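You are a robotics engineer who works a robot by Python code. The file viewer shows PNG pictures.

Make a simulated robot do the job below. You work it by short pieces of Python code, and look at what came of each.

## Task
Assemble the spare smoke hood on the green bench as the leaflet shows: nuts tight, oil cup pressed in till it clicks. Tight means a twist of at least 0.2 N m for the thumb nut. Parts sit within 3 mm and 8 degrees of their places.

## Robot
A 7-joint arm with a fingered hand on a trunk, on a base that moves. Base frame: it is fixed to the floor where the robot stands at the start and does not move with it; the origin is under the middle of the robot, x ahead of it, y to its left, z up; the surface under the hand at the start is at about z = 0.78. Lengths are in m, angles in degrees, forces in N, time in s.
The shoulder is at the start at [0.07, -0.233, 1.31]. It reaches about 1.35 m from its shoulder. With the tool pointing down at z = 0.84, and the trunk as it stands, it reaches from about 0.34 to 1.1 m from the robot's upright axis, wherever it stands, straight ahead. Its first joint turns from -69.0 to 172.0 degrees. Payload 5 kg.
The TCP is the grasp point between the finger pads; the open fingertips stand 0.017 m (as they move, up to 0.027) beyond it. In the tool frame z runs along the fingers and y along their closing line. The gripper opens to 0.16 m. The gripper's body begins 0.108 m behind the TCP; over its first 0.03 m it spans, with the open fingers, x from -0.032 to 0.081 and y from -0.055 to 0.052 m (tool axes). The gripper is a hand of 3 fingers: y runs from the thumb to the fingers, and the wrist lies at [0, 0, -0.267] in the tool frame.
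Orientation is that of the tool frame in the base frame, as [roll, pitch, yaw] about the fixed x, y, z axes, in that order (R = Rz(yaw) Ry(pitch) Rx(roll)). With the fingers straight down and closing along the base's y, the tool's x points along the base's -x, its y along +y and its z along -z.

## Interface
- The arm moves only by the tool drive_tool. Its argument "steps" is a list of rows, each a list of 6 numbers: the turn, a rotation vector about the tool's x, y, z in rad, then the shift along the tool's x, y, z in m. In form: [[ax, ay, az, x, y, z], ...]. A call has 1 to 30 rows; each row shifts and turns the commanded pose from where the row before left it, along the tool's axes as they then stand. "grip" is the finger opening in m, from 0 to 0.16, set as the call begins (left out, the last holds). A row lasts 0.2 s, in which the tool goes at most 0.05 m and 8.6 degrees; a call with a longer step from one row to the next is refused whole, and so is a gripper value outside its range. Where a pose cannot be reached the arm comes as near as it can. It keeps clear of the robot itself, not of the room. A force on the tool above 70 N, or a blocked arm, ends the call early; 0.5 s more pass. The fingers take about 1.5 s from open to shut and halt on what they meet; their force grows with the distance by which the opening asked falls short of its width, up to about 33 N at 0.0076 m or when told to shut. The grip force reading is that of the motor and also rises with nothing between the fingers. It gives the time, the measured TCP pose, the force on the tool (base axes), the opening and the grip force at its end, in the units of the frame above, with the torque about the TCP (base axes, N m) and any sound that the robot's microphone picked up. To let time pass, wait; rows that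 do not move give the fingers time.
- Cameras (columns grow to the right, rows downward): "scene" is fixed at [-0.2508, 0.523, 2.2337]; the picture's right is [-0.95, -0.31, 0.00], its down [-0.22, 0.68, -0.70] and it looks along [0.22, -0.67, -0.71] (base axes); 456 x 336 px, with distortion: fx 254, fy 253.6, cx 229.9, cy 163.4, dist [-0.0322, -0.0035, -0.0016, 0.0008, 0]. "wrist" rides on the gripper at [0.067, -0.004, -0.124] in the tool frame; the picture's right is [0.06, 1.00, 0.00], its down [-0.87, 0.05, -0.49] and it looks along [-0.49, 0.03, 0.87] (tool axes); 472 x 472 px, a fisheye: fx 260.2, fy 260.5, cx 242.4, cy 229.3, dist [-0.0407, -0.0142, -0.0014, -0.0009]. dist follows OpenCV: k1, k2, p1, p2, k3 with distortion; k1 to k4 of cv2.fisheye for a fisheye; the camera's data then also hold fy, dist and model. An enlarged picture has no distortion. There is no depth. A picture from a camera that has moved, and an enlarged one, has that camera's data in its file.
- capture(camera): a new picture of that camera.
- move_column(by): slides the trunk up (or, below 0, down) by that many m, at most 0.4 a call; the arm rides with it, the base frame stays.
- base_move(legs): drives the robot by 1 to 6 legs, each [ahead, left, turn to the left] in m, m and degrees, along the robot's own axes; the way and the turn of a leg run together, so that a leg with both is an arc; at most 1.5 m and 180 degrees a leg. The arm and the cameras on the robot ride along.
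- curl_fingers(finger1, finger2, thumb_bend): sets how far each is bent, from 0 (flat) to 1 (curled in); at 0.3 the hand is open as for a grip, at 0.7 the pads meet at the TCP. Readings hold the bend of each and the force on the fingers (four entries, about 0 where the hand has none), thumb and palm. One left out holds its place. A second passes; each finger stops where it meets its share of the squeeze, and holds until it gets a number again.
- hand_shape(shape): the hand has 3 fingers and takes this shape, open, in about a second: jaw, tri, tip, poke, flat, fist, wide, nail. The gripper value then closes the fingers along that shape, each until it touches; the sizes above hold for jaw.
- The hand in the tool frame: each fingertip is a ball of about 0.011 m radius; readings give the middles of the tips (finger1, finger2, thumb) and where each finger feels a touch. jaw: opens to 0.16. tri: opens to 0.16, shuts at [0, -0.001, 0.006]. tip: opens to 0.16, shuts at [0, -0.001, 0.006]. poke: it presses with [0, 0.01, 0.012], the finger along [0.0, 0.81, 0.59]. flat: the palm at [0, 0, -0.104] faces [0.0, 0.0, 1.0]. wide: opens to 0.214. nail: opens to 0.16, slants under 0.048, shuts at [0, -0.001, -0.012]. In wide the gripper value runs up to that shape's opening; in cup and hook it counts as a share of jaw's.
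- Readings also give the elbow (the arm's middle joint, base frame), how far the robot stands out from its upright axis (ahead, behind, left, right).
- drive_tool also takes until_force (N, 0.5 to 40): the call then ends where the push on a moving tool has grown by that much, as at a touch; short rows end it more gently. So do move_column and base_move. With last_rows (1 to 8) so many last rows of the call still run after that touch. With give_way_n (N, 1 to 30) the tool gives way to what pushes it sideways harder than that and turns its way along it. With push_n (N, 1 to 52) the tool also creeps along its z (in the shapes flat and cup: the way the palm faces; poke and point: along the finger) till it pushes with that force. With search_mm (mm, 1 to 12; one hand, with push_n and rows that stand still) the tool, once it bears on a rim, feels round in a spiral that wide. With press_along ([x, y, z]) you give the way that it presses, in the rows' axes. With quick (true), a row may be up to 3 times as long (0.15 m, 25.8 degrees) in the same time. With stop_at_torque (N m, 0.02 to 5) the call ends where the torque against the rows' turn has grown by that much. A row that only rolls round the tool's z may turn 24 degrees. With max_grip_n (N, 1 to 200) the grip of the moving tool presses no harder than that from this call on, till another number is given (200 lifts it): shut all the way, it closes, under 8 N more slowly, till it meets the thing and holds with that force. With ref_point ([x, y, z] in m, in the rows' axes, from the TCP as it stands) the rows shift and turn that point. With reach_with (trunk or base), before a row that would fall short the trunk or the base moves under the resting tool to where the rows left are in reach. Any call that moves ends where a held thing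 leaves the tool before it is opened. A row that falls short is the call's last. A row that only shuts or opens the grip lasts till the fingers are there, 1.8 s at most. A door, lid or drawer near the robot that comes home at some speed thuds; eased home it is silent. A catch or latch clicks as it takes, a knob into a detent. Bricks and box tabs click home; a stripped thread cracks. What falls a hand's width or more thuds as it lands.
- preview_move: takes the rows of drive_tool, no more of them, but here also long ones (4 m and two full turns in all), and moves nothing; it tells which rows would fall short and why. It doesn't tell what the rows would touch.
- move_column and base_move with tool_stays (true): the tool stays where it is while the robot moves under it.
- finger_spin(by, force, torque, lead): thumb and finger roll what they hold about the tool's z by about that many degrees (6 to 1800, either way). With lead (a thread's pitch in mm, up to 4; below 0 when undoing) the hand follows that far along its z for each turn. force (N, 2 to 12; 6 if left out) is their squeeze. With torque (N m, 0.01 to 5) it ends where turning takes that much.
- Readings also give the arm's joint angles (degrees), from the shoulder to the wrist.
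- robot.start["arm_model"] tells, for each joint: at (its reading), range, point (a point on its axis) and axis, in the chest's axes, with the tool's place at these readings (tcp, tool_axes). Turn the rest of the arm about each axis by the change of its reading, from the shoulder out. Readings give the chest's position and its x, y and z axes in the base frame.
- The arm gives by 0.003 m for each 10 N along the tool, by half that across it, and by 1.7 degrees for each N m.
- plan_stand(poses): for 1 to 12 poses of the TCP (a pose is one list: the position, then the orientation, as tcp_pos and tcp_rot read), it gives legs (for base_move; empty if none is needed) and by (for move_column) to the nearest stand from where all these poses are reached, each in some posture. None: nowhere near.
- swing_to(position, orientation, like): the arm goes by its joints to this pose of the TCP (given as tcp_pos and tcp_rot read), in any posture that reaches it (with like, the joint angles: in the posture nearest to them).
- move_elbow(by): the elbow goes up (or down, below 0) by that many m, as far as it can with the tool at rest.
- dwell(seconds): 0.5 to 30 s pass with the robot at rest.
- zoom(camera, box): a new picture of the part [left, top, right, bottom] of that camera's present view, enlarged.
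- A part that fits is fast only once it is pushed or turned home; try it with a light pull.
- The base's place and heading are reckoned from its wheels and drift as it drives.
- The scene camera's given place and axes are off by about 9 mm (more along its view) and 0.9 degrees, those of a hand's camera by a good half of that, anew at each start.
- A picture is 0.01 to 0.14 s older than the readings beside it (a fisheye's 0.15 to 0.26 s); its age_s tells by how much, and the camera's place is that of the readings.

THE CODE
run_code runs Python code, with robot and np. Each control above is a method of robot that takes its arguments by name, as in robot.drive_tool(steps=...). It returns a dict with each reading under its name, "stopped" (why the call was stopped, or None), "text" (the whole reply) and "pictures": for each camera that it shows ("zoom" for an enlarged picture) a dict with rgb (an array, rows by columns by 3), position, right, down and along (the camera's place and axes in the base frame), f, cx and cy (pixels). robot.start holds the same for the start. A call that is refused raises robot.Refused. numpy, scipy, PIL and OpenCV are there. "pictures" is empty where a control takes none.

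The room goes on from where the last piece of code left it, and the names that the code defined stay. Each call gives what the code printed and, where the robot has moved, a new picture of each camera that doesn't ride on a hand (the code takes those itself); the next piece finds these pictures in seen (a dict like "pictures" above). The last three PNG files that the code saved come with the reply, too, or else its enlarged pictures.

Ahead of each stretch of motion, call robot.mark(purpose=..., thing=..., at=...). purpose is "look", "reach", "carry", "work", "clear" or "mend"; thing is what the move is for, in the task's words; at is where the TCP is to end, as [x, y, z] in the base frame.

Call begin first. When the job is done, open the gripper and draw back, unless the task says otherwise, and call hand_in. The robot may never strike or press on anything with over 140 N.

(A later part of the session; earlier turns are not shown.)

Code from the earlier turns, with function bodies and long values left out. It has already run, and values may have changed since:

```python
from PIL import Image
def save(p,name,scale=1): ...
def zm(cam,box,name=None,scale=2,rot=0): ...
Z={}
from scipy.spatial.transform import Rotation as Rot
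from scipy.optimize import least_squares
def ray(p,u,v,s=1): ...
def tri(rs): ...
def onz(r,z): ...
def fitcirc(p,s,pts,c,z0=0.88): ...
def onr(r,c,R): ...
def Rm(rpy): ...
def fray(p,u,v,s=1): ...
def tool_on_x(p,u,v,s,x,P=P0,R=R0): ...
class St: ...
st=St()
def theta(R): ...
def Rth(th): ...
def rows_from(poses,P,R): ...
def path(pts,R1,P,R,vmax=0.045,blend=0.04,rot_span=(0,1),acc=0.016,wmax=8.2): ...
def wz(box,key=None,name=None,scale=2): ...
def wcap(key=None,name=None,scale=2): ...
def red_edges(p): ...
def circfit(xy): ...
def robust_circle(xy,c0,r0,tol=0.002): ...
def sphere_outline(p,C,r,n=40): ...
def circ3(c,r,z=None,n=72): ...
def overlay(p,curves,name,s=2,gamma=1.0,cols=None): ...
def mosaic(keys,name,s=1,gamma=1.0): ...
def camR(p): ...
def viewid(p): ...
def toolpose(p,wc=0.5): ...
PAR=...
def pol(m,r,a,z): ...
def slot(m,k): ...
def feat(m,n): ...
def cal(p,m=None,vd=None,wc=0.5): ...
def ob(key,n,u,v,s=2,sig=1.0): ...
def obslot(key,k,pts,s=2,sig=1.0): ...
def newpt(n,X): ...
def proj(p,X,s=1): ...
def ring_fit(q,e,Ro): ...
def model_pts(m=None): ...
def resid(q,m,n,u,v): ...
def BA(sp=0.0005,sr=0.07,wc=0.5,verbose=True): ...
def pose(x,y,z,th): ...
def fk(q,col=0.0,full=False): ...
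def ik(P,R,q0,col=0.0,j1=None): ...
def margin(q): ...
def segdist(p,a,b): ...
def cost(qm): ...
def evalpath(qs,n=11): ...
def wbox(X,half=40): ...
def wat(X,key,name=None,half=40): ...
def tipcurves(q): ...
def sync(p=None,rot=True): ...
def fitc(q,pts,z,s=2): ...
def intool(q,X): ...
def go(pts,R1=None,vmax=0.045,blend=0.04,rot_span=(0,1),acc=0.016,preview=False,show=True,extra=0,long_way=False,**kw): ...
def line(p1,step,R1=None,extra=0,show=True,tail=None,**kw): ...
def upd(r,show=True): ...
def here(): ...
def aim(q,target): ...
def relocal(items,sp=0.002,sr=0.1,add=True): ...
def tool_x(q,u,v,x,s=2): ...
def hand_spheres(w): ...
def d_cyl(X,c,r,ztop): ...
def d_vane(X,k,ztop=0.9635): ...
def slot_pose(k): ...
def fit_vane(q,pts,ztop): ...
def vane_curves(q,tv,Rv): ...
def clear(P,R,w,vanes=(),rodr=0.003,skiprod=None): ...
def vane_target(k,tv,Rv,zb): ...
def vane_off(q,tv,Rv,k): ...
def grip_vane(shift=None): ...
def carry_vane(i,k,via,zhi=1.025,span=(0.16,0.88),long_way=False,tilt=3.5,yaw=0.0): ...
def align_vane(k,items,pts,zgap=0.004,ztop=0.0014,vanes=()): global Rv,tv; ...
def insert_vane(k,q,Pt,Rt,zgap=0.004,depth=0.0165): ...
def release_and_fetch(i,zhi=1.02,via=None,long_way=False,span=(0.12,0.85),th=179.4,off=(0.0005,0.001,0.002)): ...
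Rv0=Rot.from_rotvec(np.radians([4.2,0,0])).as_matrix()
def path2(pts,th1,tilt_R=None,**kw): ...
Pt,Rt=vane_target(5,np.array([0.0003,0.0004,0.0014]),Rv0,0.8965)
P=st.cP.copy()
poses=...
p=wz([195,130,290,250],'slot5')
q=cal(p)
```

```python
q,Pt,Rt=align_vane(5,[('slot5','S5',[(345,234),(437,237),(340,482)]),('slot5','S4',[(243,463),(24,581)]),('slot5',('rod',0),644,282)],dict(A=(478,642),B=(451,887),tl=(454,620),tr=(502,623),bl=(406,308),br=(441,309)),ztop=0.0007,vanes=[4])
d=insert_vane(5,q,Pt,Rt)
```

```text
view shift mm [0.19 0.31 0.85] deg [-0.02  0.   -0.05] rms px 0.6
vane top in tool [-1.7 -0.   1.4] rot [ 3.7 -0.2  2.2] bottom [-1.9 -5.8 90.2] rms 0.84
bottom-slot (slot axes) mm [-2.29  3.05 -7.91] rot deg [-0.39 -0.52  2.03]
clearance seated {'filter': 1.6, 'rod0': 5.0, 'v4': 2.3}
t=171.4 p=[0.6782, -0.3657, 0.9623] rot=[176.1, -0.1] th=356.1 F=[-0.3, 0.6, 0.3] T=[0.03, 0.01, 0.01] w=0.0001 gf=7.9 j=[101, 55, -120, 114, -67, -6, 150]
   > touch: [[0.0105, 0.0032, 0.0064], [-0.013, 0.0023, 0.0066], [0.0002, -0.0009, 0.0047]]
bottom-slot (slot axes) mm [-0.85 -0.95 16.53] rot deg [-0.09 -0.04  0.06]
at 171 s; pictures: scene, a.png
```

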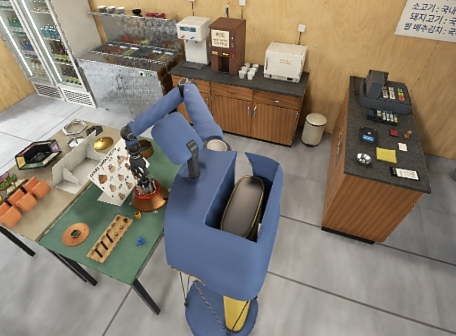

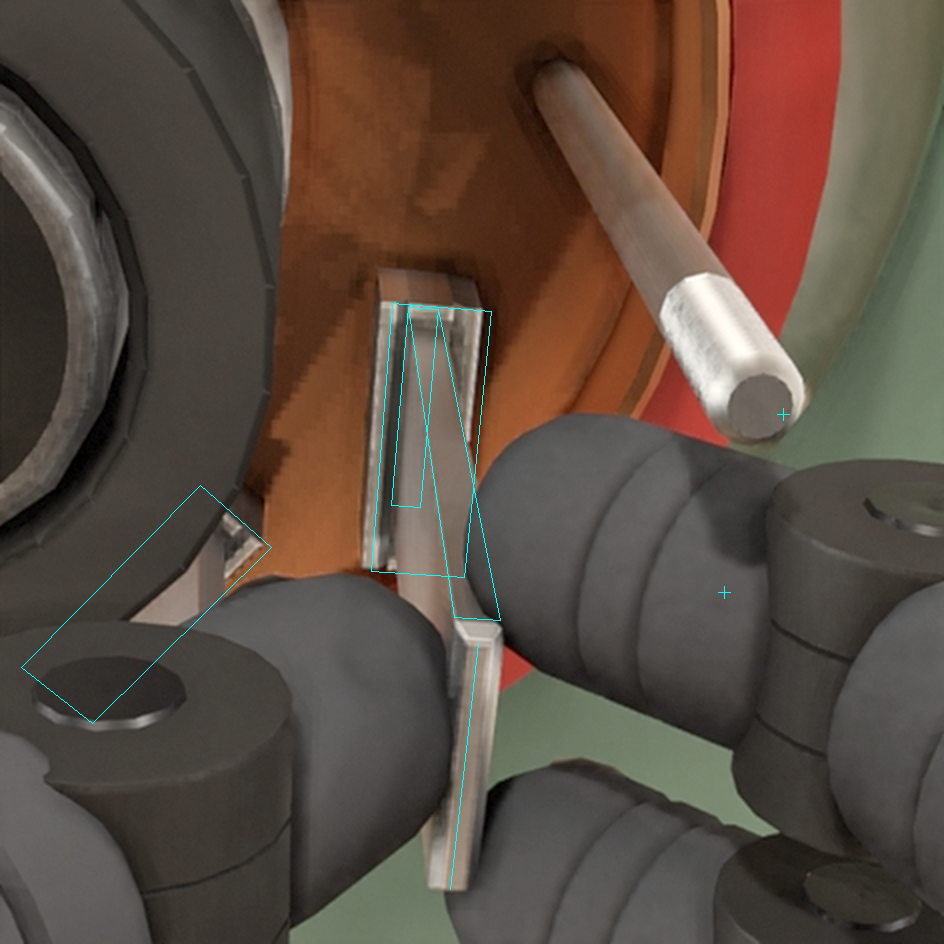

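```python
BA(verbose=False); C=np.array([PAR['cx'],PAR['cy'],0]); print({k:round(v,4) for k,v in PAR.items()})
q=cal(Z['w13_v']); T2=feat(PAR,('pt','tube2'))
print('tube OD',np.linalg.norm(onz(ray(q,510,413,2),T2[2])-onz(ray(q,584,413,2),T2[2])),'ID',np.linalg.norm(onz(ray(q,522,413,2),T2[2])-onz(ray(q,571,413,2),T2[2])),np.linalg.norm(onz(ray(q,527,413,2),T2[2])-onz(ray(q,566,413,2),T2[2])))
print('tube foot',onz(ray(q,525,61,2),0.79)-T2)
q=cal(Z['in3']); print('rod tip flat',np.linalg.norm(onz(ray(q,691,412,2),PAR['zr'])-onz(ray(q,756,412,2),PAR['zr'])),'thread',np.linalg.norm(onz(ray(q,678,425,2),PAR['zr']-0.002)-onz(ray(q,762,385,2),PAR['zr']-0.002)))
for dz in (0,0.006,0.012):
  out=[]
  for d_ in range(0,360,20):
    th=120+d_; R=Rth(th)@Rot.from_euler('x',-3.5,degrees=True).as_matrix(); P=feat(PAR,('rod',1))*[1,1,0]+[0,0,0.9655+dz]-R@[0,0.004,0]
    out.append((d_,min(list(clear(P,R,0.017,range(6),skiprod=1).values())+[8])))
  print(dz,out)
Image.fromarray(Z['w13_v']['rgb'][180:240,230:440]).resize((1050,300),Image.LANCZOS).point(lambda v:255*(v/255)**0.5).save('a.png')
```

```text
{'ex': 0.0036, 'ey': 0.0012, 'ez': -0.0038, 'rx': -0.2226, 'ry': -0.0334, 'rz': 0.1497, 'cx': 0.6377, 'cy': -0.3308, 'phi': -1.1185, 'Rb': 0.1399, 'zb': 0.7864, 'Rr': 0.0579, 'zr': 0.9834, 'rs': 0.0549, 'beta': -55.0718, 'a0': 40.0706, 'a1': 80.0503, 'sl': 0.0154, 'sw': 0.0053, 'zs': 0.8887, 'Rh': 0.1526, 'zh': 0.8306, 'zt': 0.9626, 'cup_x': 0.6245, 'cup_y': -0.1609, 'cup_z': 0.8216, 'nut1_x': 0.674, 'nut1_y': -0.0949, 'nut1_z': 0.8184, 'Rti': 0.0149, 'grey_x': 0.5662, 'grey_y': 0.1053, 'grey_z': 0.8222, 'cap_x': 0.5124, 'cap_y': -0.0095, 'cap_z': 0.8131, 'nut2_x': 0.6745, 'nut2_y': -0.045, 'nut2_z': 0.8184, 'nut3_x': 0.6751, 'nut3_y': 0.005, 'nut3_z': 0.8182, 'tube1_x': 0.6752, 'tube1_y':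 0.0552, 'tube1_z': 0.8812, 'tube2_x': 0.6757, 'tube2_y': 0.105, 'tube2_z': 0.8812, 'tube3_x': 0.6763, 'tube3_y': 0.1548, 'tube3_z': 0.8813}
tube OD 0.013779368471066035 ID 0.009124055640745348 0.007262003194772019
tube foot [-0.0052  0.0001 -0.0912]
rod tip flat 0.003919419239242679 thread 0.005519101996205418
0 [(0, -6.0), (20, -3.6), (40, -4.3), (60, -9.4), (80, -2.3), (100, 1.9), (120, -2.1), (140, -2.8), (160, -0.4), (180, -3.2), (200, -6.2), (220, -2.9), (240, -1.8), (260, -2.1), (280, -6.4), (300, -2.9), (320, 1.7), (340, -4.1)]
0.006 [(0, -2.1), (20, -0.3), (40, -2.2), (60, -5.8), (80, -1.2), (100, 3.1), (120, 0.0), (140, -0.1), (160, 1.5), (180, -2.4), (200, -3.1), (220, -0.2), (240, 0.2), (260, 0.8), (280, -3.0), (300, -2.4), (320, 3.5), (340, -0.7)]
0.012 [(0, 1.8), (20, 3.3), (40, 0.8), (60, -1.9), (80, 1.2), (100, 6.5), (120, 4.1), (140, 3.0), (160, 4.0), (180, 1.0), (200, 0.5), (220, 3.9), (240, 4.2), (260, 3.4), (280, 0.6), (300, 1.0), (320, 5.7), (340, 3.0)]
at 171 s; pictures: a.png
```

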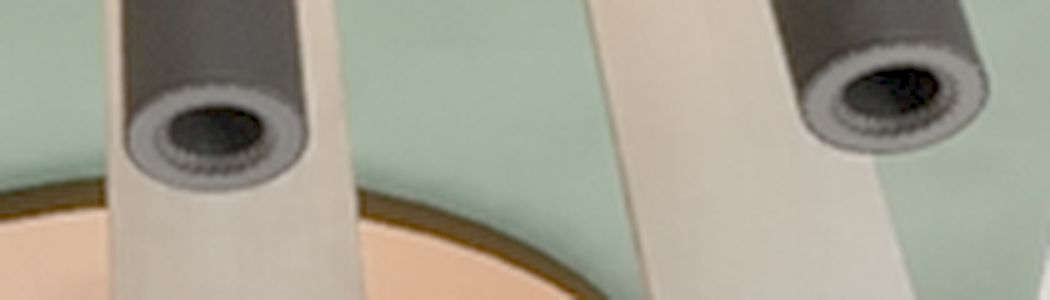

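```python
RX=lambda a:Rot.from_euler('x',a,degrees=True).as_matrix()
for base in (100,320):
    out=[]
    for d_ in range(base-10,base+11,4):
        R=Rth(120+d_)@RX(-3.5); P=feat(PAR,('rod',1))*[1,1,0]+[0,0,0.9665]-R@[0,0.004,0]
        out.append((d_,clear(P,R,0.017,range(6),skiprod=1)))
    print(out)
TUBE=[feat(PAR,('pt',f'tube{i}')) for i in (1,2,3)]
R=Rth(99)@RX(-3.5); Pt=TUBE[0]+[0,0,0.0005]-R@[0,0.004,0]
S=hand_spheres(0.024); X=Pt+S[:,:3]@R.T; print('rack clearance',(d_cyl(X,TUBE[1],0.007,0.8812)-S[:,3]).min(),(d_cyl(X,TUBE[0],0.007,0.8812)-S[:,3]).min())
def tube_curves(top,ax=np.array([0,0,-1.]),L=0.091):
    a=np.cross(ax,[1,0,0]); a/=np.linalg.norm(a); b=np.cross(ax,a); t=np.linspace(0,2*np.pi,40); c=np.outer(np.cos(t),a)+np.outer(np.sin(t),b)
    return [top+0.007*c,top+0.0045*c,top+ax*L+0.007*c]
def fetch_tube(i,th,prev,relw,zhi=1.035,span=(0.12,0.85)):
    P=st.cP.copy(); R=Rth(th)@RX(-3.5); Pt=TUBE[i]+[0,0,0.0005]-R@[0,0.004,0]
    robot.mark(purpose='clear',thing=prev,at=[P[0],P[1],zhi])
    upd(robot.drive_tool(steps=[[0]*6],grip=relw))
    robot.mark(purpose='reach',thing=f'spacer tube {i+1}',at=[float(x) for x in Pt])
    go([[P[0],P[1],zhi],Pt*[1,1,0]+[0,0,0.98],Pt+[0,0,0.001]],R,blend=[0.022,0.05],rot_span=span,grip=0.024,extra=2)
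    p=wz([203,150,283,255],f'trk{i}'); q=cal(p); print('tube in tool',intool(q,TUBE[i])*1000)
    overlay(q,tube_curves(TUBE[i]),'a.png',gamma=0.5); return q
q=fetch_tube(0,99,'vane 6',0.0075)
zm('scene',[125,165,175,205],'b.png',2);
```

```text
[(90, {'filter': 4.6, 'v1': 2.1, 'v2': 4.5}), (94, {'filter': 3.5, 'v1': 3.7, 'v2': 5.7}), (98, {'filter': 2.4, 'v1': 5.3, 'v2': 6.9}), (102, {'filter': 1.4, 'v1': 6.8, 'v2': 7.4}), (106, {'filter': 0.6, 'v2': 5.9}), (110, {'filter': -0.2, 'v2': 4.4})]
[(310, {'filter': 5.8, 'v1': -0.1, 'v2': 2.1}), (314, {'filter': 4.3, 'v1': 1.2, 'v2': 3.6}), (318, {'filter': 2.8, 'v1': 2.5, 'v2': 5.2}), (322, {'filter': 1.3, 'v1': 3.9, 'v2': 6.9}), (326, {'filter': 0.0, 'v1': 5.3}), (330, {'filter': -1.2, 'v1': 6.7})]
rack clearance 0.006866781017820595 0.007263960908918031
t=172.4 p=[0.6783, -0.3657, 0.9624] rot=[176.1, -0.1] th=356.1 F=[0.3, 0.0, 0.2] T=[0.01, 0.01, 0.04] w=0.0073 gf=0.1 j=[101, 55, -120, 114, -67, -6, 150]
   > mean force: [0.03, 0.26, 0.17]
t=177.1 p=[0.6753, 0.0528, 0.8818] rot=[176.9, 0.1] th=99.1 F=[-0.2, -1.1, 0.5] T=[-0.02, 0.03, -0.01] w=0.0232 gf=0.0 j=[94, 14, -119, 102, -58, -1, 78]
   > mean force: [0.14, 0.08, 0.12]
   err mm [-0.52  1.56 -0.65] deg [-0.38 -0.16  0.1 ]
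tube in tool [-1.2518  1.7683 -0.4321]
at 177 s; pictures: scene, a.png, b.png
```

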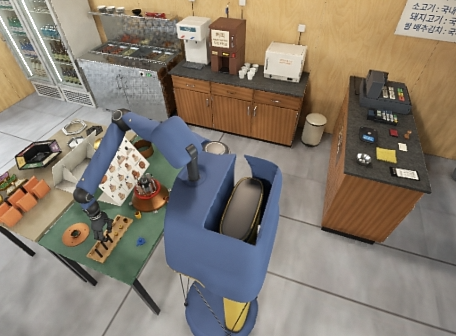

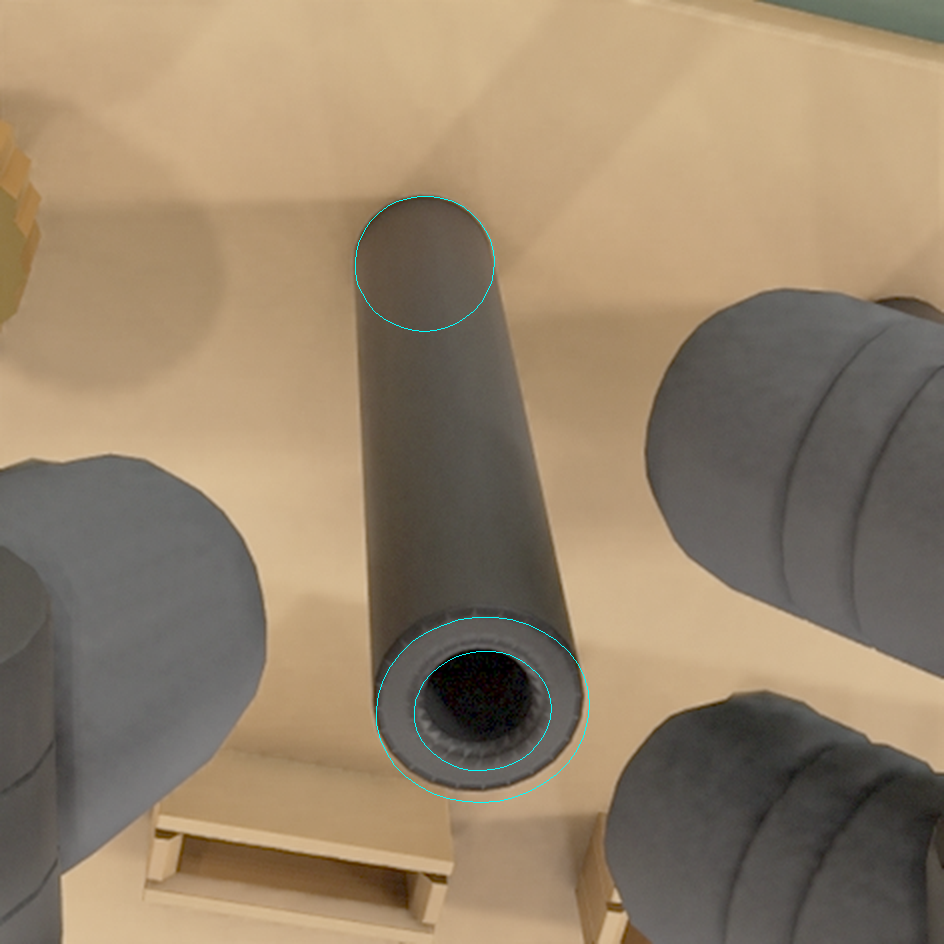

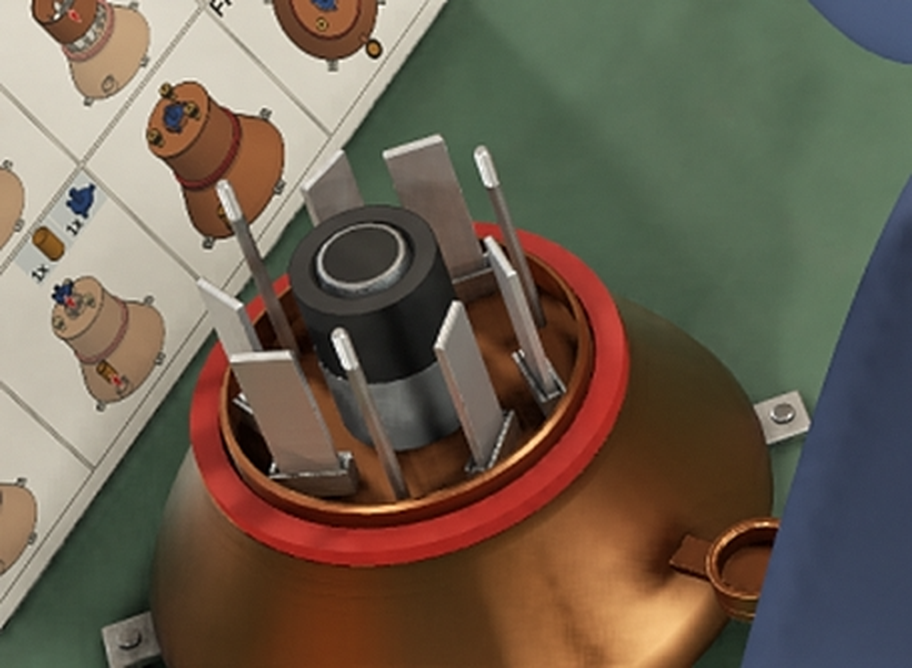

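```python
line([st.cP+st.cR@[-0.0005,-0.002,0]],0.005,show=False)
r=upd(robot.drive_tool(steps=[[0]*6],grip=0.0,max_grip_n=7)); print(r['fingertips'],r['finger forces'])
p=wz([203,150,283,255],'trk0b'); q=cal(p); print('tube in tool',intool(q,TUBE[0])*1000)
overlay(q,tube_curves(TUBE[0]),'a.png',gamma=0.5)
```

```text
t=179.3 p=[0.6778, 0.05, 0.8816] rot=[176.9, 0.1] th=99.1 F=[-0.8, 0.4, 0.4] T=[0.01, -0.02, -0.02] w=0.0 gf=7.6 j=[94, 14, -119, 102, -58, -1, 78]
   > mean force: [0.11, 0.06, 0.02]
   > touch: [[0.0079, 0.0074, 0.0054], [-0.0059, 0.006, 0.0061], [0.0006, -0.0001, 0.0051]]
[[0.0152, 0.0111, 0.0066], [-0.0151, 0.0057, 0.0056], [0.0002, -0.0102, 0.0036]] [4.4, 2.5, 0.1, 0.1, 5.3, 0.1]
tube in tool [1.4851 4.6897 0.6543]
at 179 s; pictures: scene, a.png
```

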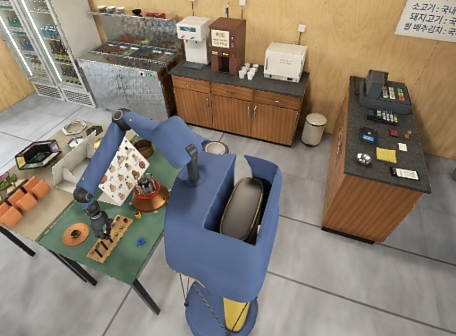

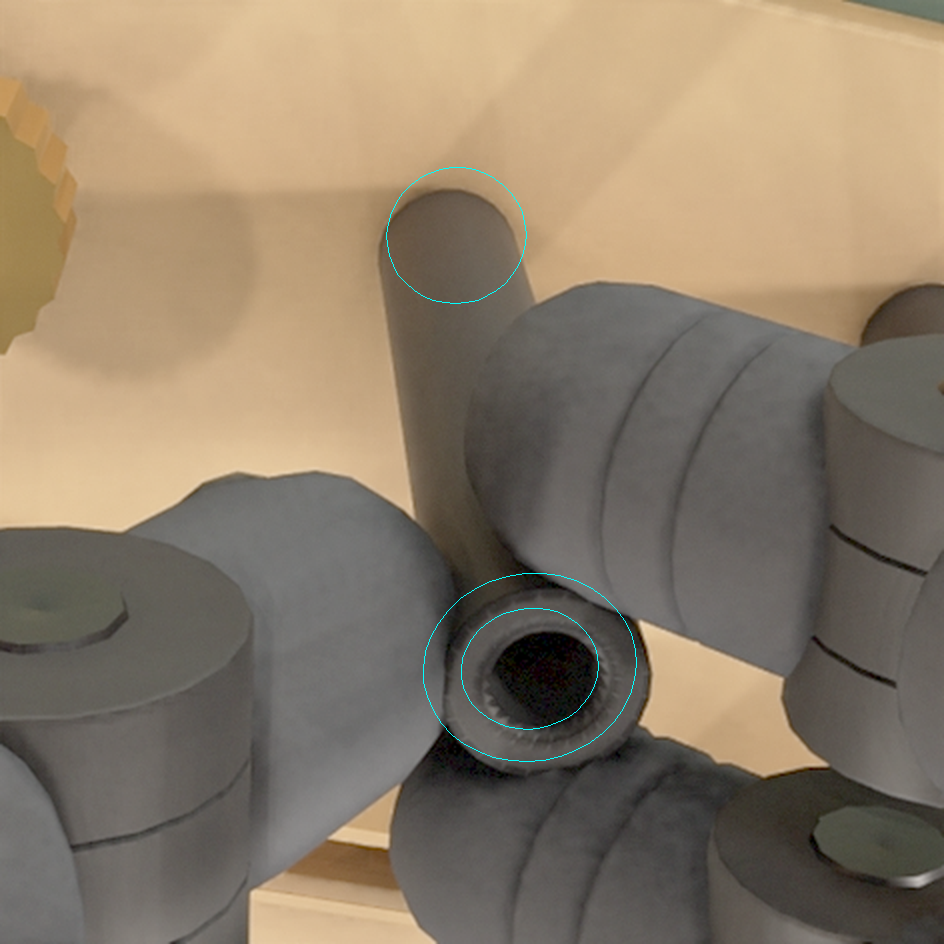

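```python
def carry_tube(i,k,th,tt,via,tilt=3.5,gap=0.012):
    R=Rth(th)@RX(-tilt); rod=feat(PAR,('rod',k)); Pt=rod+[0,0,gap+0.091]-R@tt; P=st.cP.copy()
    robot.mark(purpose='carry',thing=f'spacer tube {i+1}',at=[Pt[0],Pt[1],0.967])
    go([[P[0],P[1],1.03]]+via+[Pt+[0,0,0.02],Pt],R,blend=[0.07]+[0.06]*len(via)+[0.015],rot_span=(0.2,0.85),extra=2,acc=0.011,max_grip_n=5)
    p=wz([195,120,290,255],f'rod{k}'); q=cal(p); print('tP',q['tP'],'aim',Pt); print(st.r['fingertips'],st.r['finger forces'])
    overlay(q,model_pts(),'a.png',gamma=0.55); wcap(f'rod{k}f','b.png'); return q
q=carry_tube(0,0,96,np.array([0.0005,0.006,0.0007]),[[0.69,-0.17,1.11]])
```

```text
t=183.3 p=[0.6978, -0.3374, 1.0883] rot=[176.8, 0.1] th=96.3 F=[0.2, 0.2, 0.3] T=[-0.03, 0.0, 0.0] w=0.0 gf=5.2 j=[116, 52, -123, 113, -70, 11, 52]
   > mean force: [-0.52, -0.13, -0.24]
   > touch: [[0.0068, 0.0069, 0.0059], [-0.0071, 0.0063, 0.0052], [0.0012, -0.0002, 0.0049]]
   err mm [1.05 0.49 1.52] deg [-0.29 -0.13  0.3 ]
tP [ 0.6975 -0.3361  1.0881] aim [ 0.6968 -0.3379  1.0868]
[[0.0152, 0.011, 0.007], [-0.0149, 0.0062, 0.005], [0.0002, -0.0102, 0.0036]] [4.2, 2.5, 0.0, 0.1, 4.0, 0.0]
at 183 s; pictures: scene, a.png, b.png
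```

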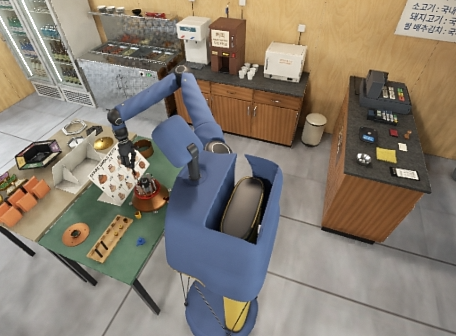

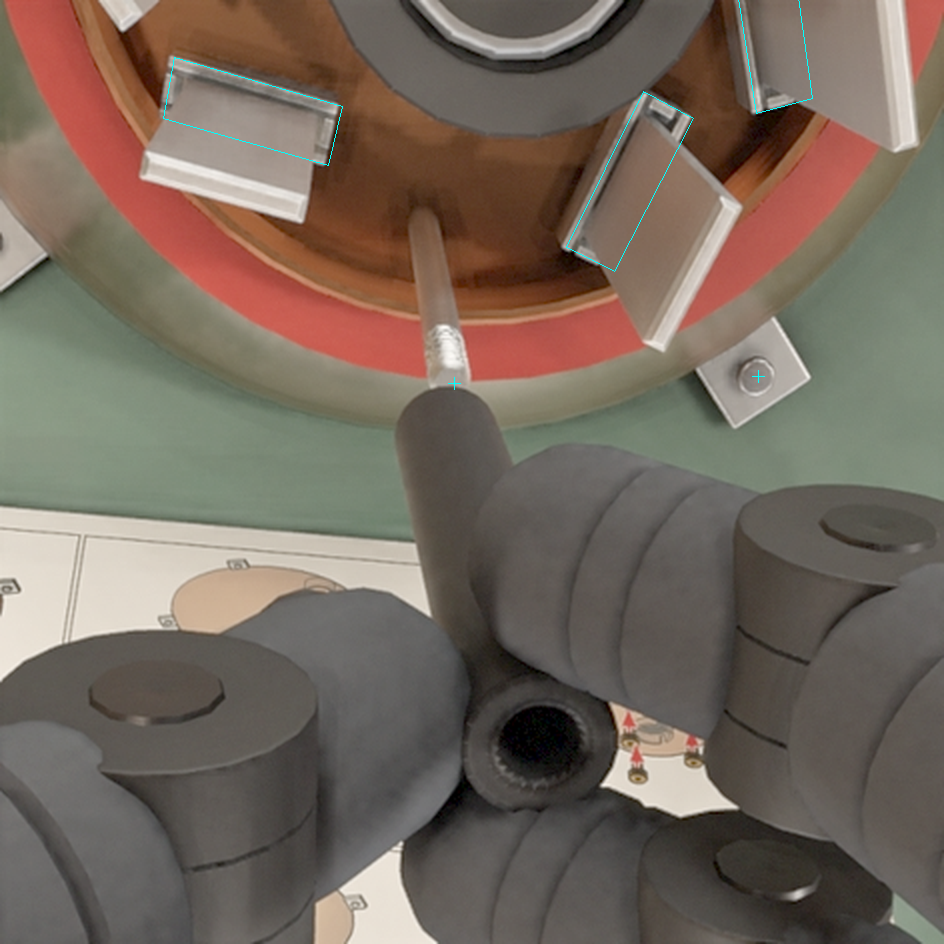

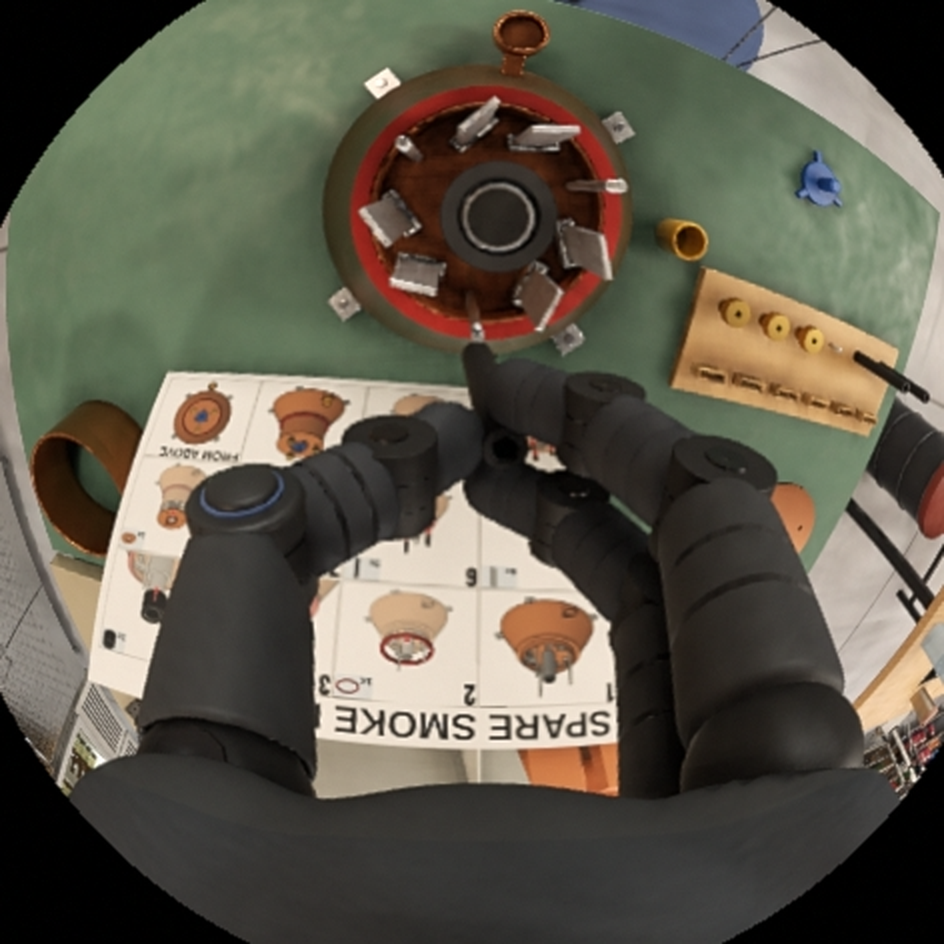

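```python
TL=0.091
def fit_tube(q,topc,arc,ztop):
    def f(x):
        ax=np.array([x[3],x[4],1.]); ax/=np.linalg.norm(ax); top=q['tP']+q['tR']@x[:3]; aw=q['tR']@ax; bot=top+aw*TL
        r=list((proj(q,top,2)[0]-topc)/2)
        for uv in arc:
            o,d=ray(q,*uv,2); X=o+d*((bot-o)@aw)/(d@aw); r.append((np.linalg.norm(X-bot)-0.007)/0.00025)
        return np.r_[r,(x[2]-ztop)/0.0007]
    s=least_squares(f,[0,0.005,ztop,0,-0.06],x_scale=[1e-3]*3+[0.01]*2); ax=np.array([s.x[3],s.x[4],1.]); ax/=np.linalg.norm(ax)
    print('tube top in tool',np.round(s.x[:3]*1000,1),'axis',np.round(ax,3),'bottom',np.round((s.x[:3]+ax*TL)*1000,1),'res',np.round(s.fun,1)); return s.x[:3],ax
def tube_off(q,tt,ax,k):
    d=q['tP']+q['tR']@(tt+ax*TL)-feat(PAR,('rod',k)); print('bottom-rodtip mm',np.round(d*1000,2),'axis',np.round(q['tR']@ax,3)); return d
def upright(R,ax):
    a=R@ax; v=np.cross(a,[0,0,-1.]); return Rot.from_rotvec(v/np.linalg.norm(v)*np.arcsin(np.linalg.norm(v))).as_matrix()@R
q=relocal([('rod0','S5',[(171,57),(341,106)]),('rod0','S0',[(643,93),(692,118),(563,247)]),('rod0',('bolt','C'),757,376),('rod0',('rod',0),450,381)])
tt,ax=fit_tube(q,(540,744),[(395,433),(409,401),(447,386),(484,401)],0.0007); d=tube_off(q,tt,ax,0)
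Rt=upright(q['tR'],ax); Pt=feat(PAR,('rod',0))+[0,0,0.003+TL]-Rt@tt
print(clear(Pt*[1,1,0]+[0,0,0.966],Rt,0.017,range(6),skiprod=0))
overlay(q,model_pts()+tube_curves(q['tP']+q['tR']@tt,q['tR']@ax),'a.png',gamma=0.55)
```

```text
view shift mm [0.12 0.51 0.1 ] deg [-0.03  0.02  0.06] rms px 0.49
tube top in tool [0.9 6.6 0.7] axis [-0.03  -0.097  0.995] bottom [-1.8 -2.3 91.2] res [-0.  -0.  -0.3  0.3 -0.2 -0.   0. ]
bottom-rodtip mm [ 3.55 -0.71 13.55] axis [ 0.034 -0.038 -0.999]
{'filter': 3.4, 'v5': 5.5}
at 183 s; pictures: a.png
```

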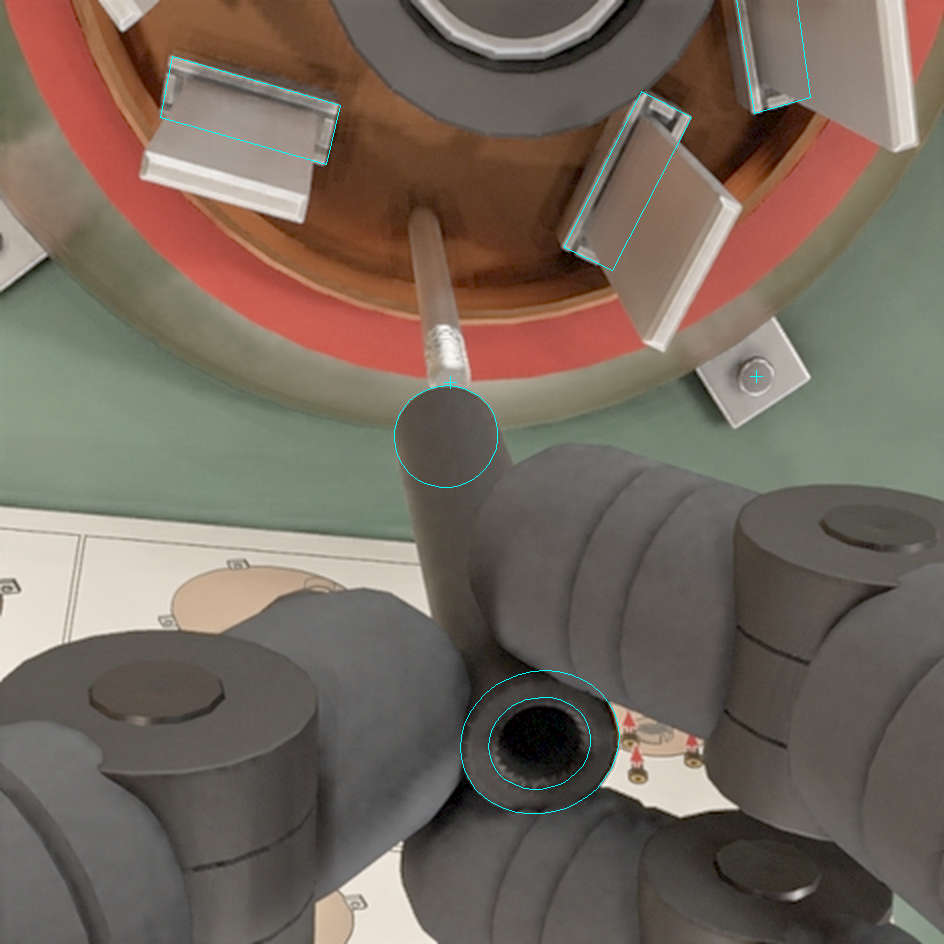

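```python
def hover_tube(k,q,tt,ax,gap=0.004):
    Rt=upright(q['tR'],ax); Pt=feat(PAR,('rod',k))+[0,0,gap+TL]-Rt@tt
    go([aim(q,Pt)],Rt@q['tR'].T@st.cR,extra=2,acc=0.006)
    p=wz([195,120,290,255],f'rod{k}h'); q=cal(p); tube_off(q,tt,ax,k)
    overlay(q,model_pts()+tube_curves(q['tP']+q['tR']@tt,q['tR']@ax),'a.png',gamma=0.55); return q
q=hover_tube(0,q,tt,ax)
```

```text
t=184.3 p=[0.6987, -0.3396, 1.0782] rot=[174.5, -1.5] th=96.2 F=[-0.2, 0.3, 0.9] T=[-0.03, -0.01, 0.01] w=0.0 gf=5.0 j=[114, 52, -123, 111, -70, 13, 50]
   > mean force: [-0.08, 0.14, -0.11]
   > touch: [[0.0062, 0.0067, 0.0066], [-0.0067, 0.0065, 0.0051], [0.0011, 0.0002, 0.005]]
   err mm [2.36 1.08 1.16] deg [-0.36 -0.28  0.27]
bottom-rodtip mm [ 1.72 -0.12  3.28] axis [ 0.003 -0.001 -1.   ]
at 184 s; pictures: scene, a.png
```

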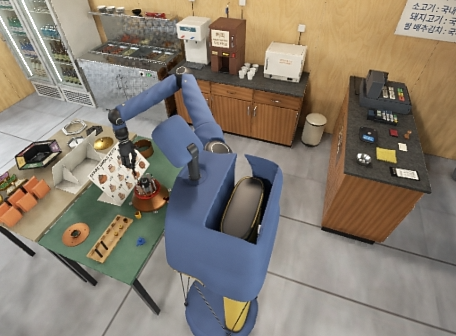

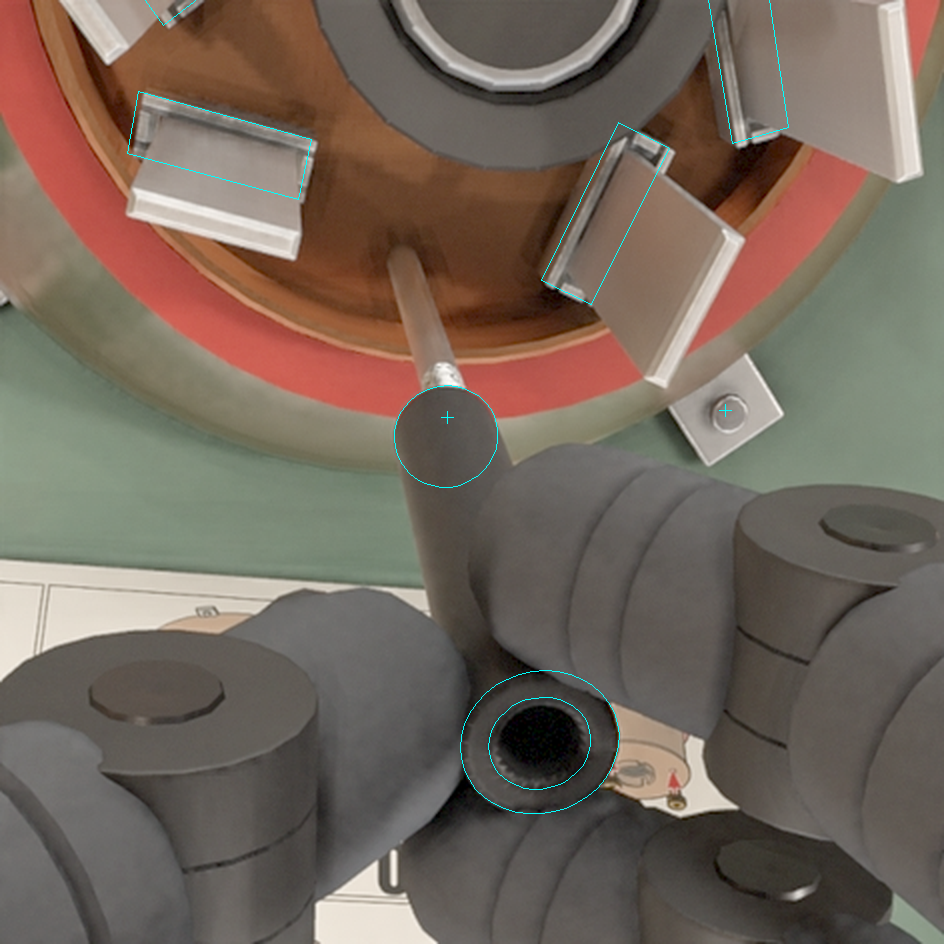

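```python
def thread_tube(k,q,tt,ax):
    d=tube_off(q,tt,ax,k); t=st.cP-[d[0],d[1],0]; z0=st.cP[2]-d[2]; drop=PAR['zr']-0.8745
    r=line([t+[0,0,-0.0005],[t[0],t[1],z0-0.006],[t[0],t[1],z0-drop+0.008],[t[0],t[1],z0-drop-0.002]],[0.005,0.002,0.005,0.003],until_force=2.2)
    p=wz([195,120,290,255],f'rod{k}i'); q=cal(p); tube_off(q,tt,ax,k)
    overlay(q,model_pts()+tube_curves(q['tP']+q['tR']@tt,q['tR']@ax),'a.png',gamma=0.55); return q
q=relocal([('rod0h','S5',[(141,95),(316,143)]),('rod0h','S0',[(673,152),(544,282)]),('rod0h',('bolt','C'),729,413)])
q=thread_tube(0,q,tt,ax)
```

```text
view shift mm [-0.38 -0.59 -0.21] deg [-0.02  0.   -0.03] rms px 0.43
bottom-rodtip mm [ 1.34 -0.74  3.07] axis [ 0.003 -0.001 -1.   ]
t=189.3 p=[0.6983, -0.34, 0.9938] rot=[174.5, -1.4] th=96.3 F=[-1.1, 0.6, 0.2] T=[0.04, 0.0, 0.03] w=0.0 gf=3.3 j=[108, 51, -125, 110, -64, 8, 50]
   > touch: [[0.0069, 0.0068, 0.0064], [-0.0062, 0.0066, 0.0048], [0.0003, 0.0007, 0.0052]]
   > stopped in row 23: touch
   err mm [ 3.29 -0.07 -0.  ] deg [-0.35 -0.38  0.37]
bottom-rodtip mm [  1.87  -1.09 -80.61] axis [ 0.004 -0.002 -1.   ]
at 189 s; pictures: scene, a.png
```

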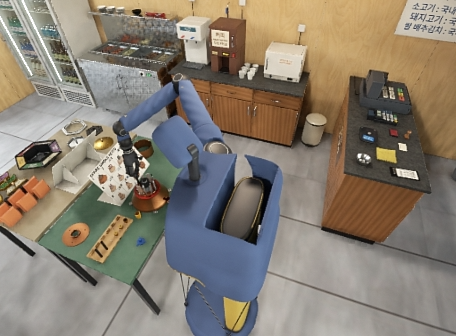

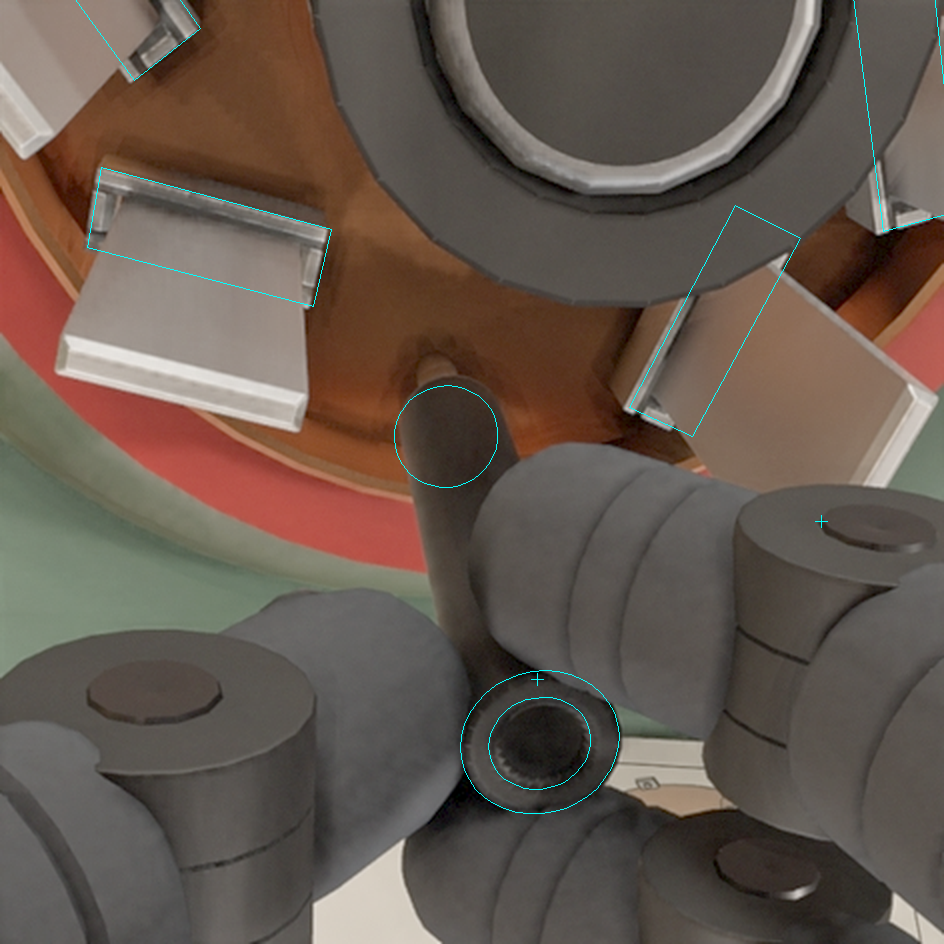

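```python
t=st.cP+[-0.0018,0.0008,0]
r=line([t+[0,0,-0.003],t+[0,0,-0.021],t+[0,0,-0.030]],[0.005,0.005,0.003],until_force=3)
p=wz([195,120,290,255],'rod0j'); q=cal(p); tube_off(q,tt,ax,0)
overlay(q,model_pts()+tube_curves(q['tP']+q['tR']@tt,q['tR']@ax),'a.png',gamma=0.55,s=1)
```

```text
t=192.0 p=[0.6967, -0.3381, 0.9628] rot=[174.6, -1.6] th=96.1 F=[0.4, -1.3, 0.3] T=[-0.03, 0.05, -0.02] w=0.0 gf=5.3 j=[106, 51, -125, 109, -62, 6, 49]
   > touch: [[0.0069, 0.0061, 0.0064], [-0.0066, 0.0064, 0.0042], [-0.001, 0.0002, 0.005]]
   > stopped in row 8: touch
   err mm [ 3.49  1.03 -1.  ] deg [-0.47 -0.19  0.28]
bottom-rodtip mm [  -0.11    0.43 -111.2 ] axis [ 0.003 -0.002 -1.   ]
at 192 s; pictures: scene, a.png
```

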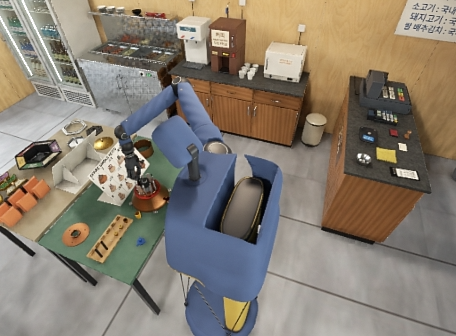

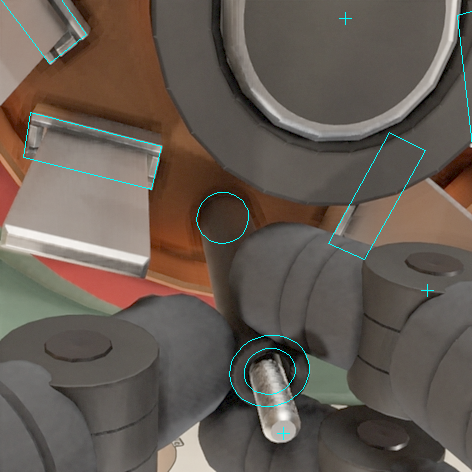

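```python
def fetch_tube(i,th,prev,relw,zhi=1.035,span=(0.12,0.85),tilt=4.5,off=(0,0,0)):
    P=st.cP.copy(); R=Rth(th)@RX(-tilt); Pt=TUBE[i]+[0,0,0.0005]-R@[0,0.004,0]
    robot.mark(purpose='clear',thing=prev,at=[P[0],P[1],zhi])
    upd(robot.drive_tool(steps=[[0]*6],grip=relw))
    robot.mark(purpose='reach',thing=f'spacer tube {i+1}',at=[float(x) for x in Pt])
    Pt=Pt+off
    go([[P[0],P[1],zhi],Pt*[1,1,0]+[0,0,0.98],Pt+[0,0,0.001]],R,blend=[0.022,0.05],rot_span=span,grip=0.021,extra=2)
    p=wz([203,150,283,255],f'trk{i}'); q=cal(p); print('tube in tool',intool(q,TUBE[i])*1000)
    overlay(q,tube_curves(TUBE[i]),'a.png',gamma=0.5,s=1); return q
q=fetch_tube(1,85,'spacer tube 1',0.011,off=(-0.001,-0.001,0))
```

```text
t=193.1 p=[0.6962, -0.3376, 0.9631] rot=[174.6, -1.6] th=96.1 F=[0.0, 0.5, 0.1] T=[-0.01, -0.03, 0.0] w=0.0125 gf=0.0 j=[106, 51, -125, 109, -62, 6, 49]
   > mean force: [1.41, -0.7, -0.25]
t=196.8 p=[0.6772, 0.0989, 0.8824] rot=[175.8, 0.2] th=85.3 F=[-0.6, -0.4, 0.4] T=[0.02, 0.06, 0.02] w=0.0219 gf=0.0 j=[92, 11, -116, 100, -60, -3, 92]
   > mean force: [0.07, -0.13, -0.68]
   err mm [ 2.89 -1.16  0.04] deg [-0.32 -0.17  0.3 ]
tube in tool [2.2332 4.6395 1.7835]
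at 197 s; pictures: scene, a.png
```

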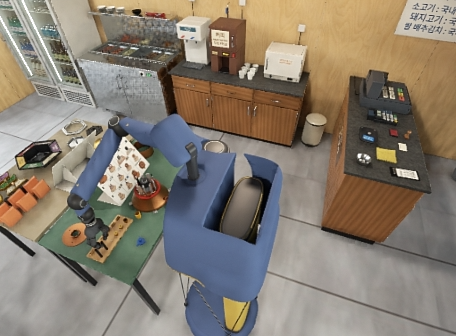

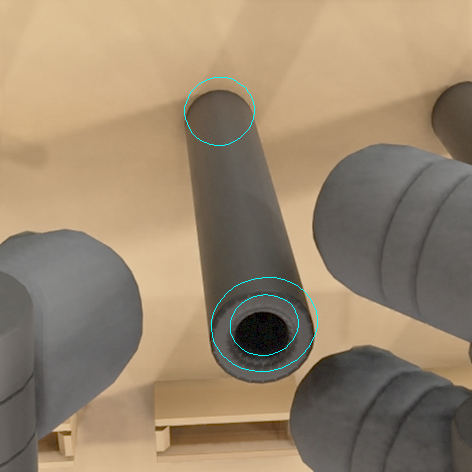

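```python
st.cP=st.cP+[0.002,0,0]
r=upd(robot.drive_tool(steps=[[0]*6],grip=0.0,max_grip_n=6)); print(r['fingertips'],r['finger forces'])
def carry_tube(i,k,th,tt,via,tilt=5.0,gap=0.012):
    R=Rth(th)@RX(-tilt); rod=feat(PAR,('rod',k)); Pt=rod+[0,0,gap+0.091]-R@tt; P=st.cP.copy()
    robot.mark(purpose='carry',thing=f'spacer tube {i+1}',at=[Pt[0],Pt[1],0.967])
    go([[P[0],P[1],1.03]]+via+[Pt+[0,0,0.02],Pt],R,blend=[0.07]+[0.06]*len(via)+[0.015],rot_span=(0.2,0.85),extra=2,acc=0.011,max_grip_n=5)
    p=wz([195,120,290,255],f'rod{k}'); q=cal(p); print('tP',q['tP'],'aim',Pt); print(st.r['fingertips'],st.r['finger forces'])
    overlay(q,model_pts(),'a.png',gamma=0.55); return q
q=carry_tube(1,1,77,np.array([0.0005,0.006,0.0015]),[[0.64,-0.12,1.11]])
```

```text
t=198.3 p=[0.6774, 0.0987, 0.8825] rot=[175.8, 0.2] th=85.3 F=[0.1, 0.1, -0.4] T=[0.02, -0.03, 0.0] w=0.0 gf=5.9 j=[92, 11, -116, 100, -60, -3, 92]
   > mean force: [-0.16, 0.03, 0.06]
   > touch: [[0.0072, 0.0056, 0.0058], [-0.0072, 0.0045, 0.0065], [0.0002, -0.0019, 0.0052]]
[[0.0146, 0.0082, 0.0063], [-0.0149, 0.0094, 0.0065], [0.0005, -0.0116, 0.0041]] [2.5, 2.9, 0.0, 0.1, 4.5, 0.0]
t=202.2 p=[0.6094, -0.2876, 1.0885] rot=[175.4, 0.3] th=77.4 F=[0.5, 0.3, -0.3] T=[-0.02, 0.0, -0.03] w=0.0 gf=5.2 j=[112, 55, -116, 127, -72, 6, 82]
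   > mean force: [0.12, 0.3, 0.12]
   > touch: [[0.0067, 0.0067, 0.0057], [-0.0069, 0.0069, 0.0065], [-0.0012, -0.0014, 0.005]]
   err mm [ 0.54 -1.43  1.08] deg [-0.46 -0.2   0.4 ]
tP [ 0.6104 -0.2872  1.0888] aim [ 0.6089 -0.2862  1.0874]
[[0.0146, 0.0082, 0.0063], [-0.0148, 0.0085, 0.0057], [0.0001, -0.0113, 0.0044]] [4.0, 3.2, 0.1, 0.1, 3.9, 0.1]
at 202 s; pictures: scene, a.png
```

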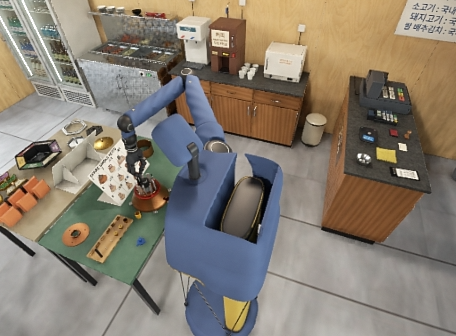

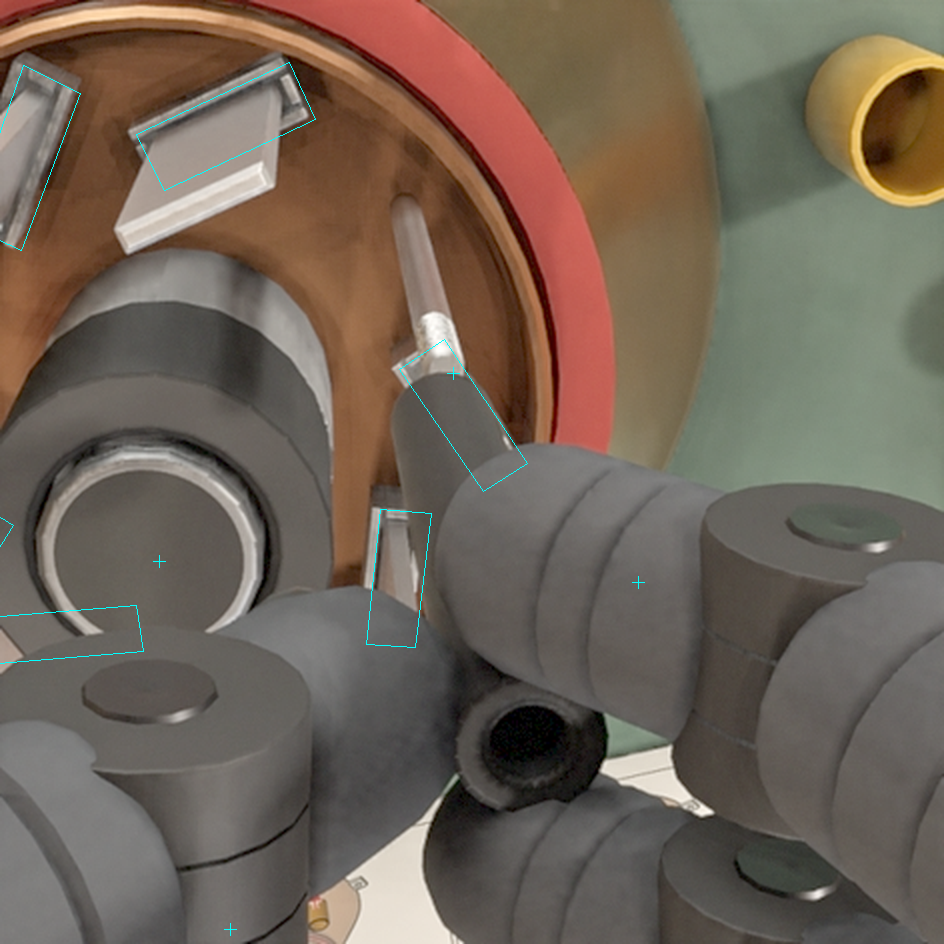

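```python
q=relocal([('rod1','S2',[(129,133),(283,60),(309,116)]),('rod1','S3',[(18,62),(74,90)]),('rod1','S0',[(372,508)]),('rod1','S1',[(393,365)])])
tt,ax=fit_tube(q,(531,745),[(392,425),(407,388),(443,373),(470,380)],0.0016); d=tube_off(q,tt,ax,1)
Rt=upright(q['tR'],ax); Pt=feat(PAR,('rod',1))+[0,0,0.003+TL]-Rt@tt
print(clear(Pt*[1,1,0]+[0,0,0.965],Rt,0.016,range(6),skiprod=1))
q=hover_tube(1,q,tt,ax)
```

```text
view shift mm [0.56 1.14 0.36] deg [ 0.01 -0.    0.08] rms px 0.51
tube top in tool [0.3 5.9 1.6] axis [-0.007 -0.094  0.996] bottom [-0.4 -2.7 92.2] res [-0.  -0.  -0.2  0.2  0.  -0.2  0. ]
bottom-rodtip mm [ 3.04 -1.59 13.58] axis [ 0.009 -0.017 -1.   ]
{'filter': 1.6, 'v1': 0.8, 'v2': 4.0}
t=203.3 p=[0.6082, -0.2872, 1.0786] rot=[174.6, -0.3] th=77.0 F=[0.2, 0.1, 0.1] T=[0.01, 0.02, -0.07] w=0.0 gf=3.7 j=[111, 56, -116, 126, -71, 5, 82]
   > mean force: [0.28, 0.76, -0.29]
   > touch: [[0.0069, 0.0071, 0.0058], [-0.0073, 0.0075, 0.0062], [-0.0014, -0.0006, 0.0045]]
   err mm [ 1.59 -1.09  0.83] deg [-0.49 -0.29 -0.  ]
bottom-rodtip mm [-0.17 -0.24  3.14] axis [ 0.001  0.    -1.   ]
at 203 s; pictures: scene, a.png
```

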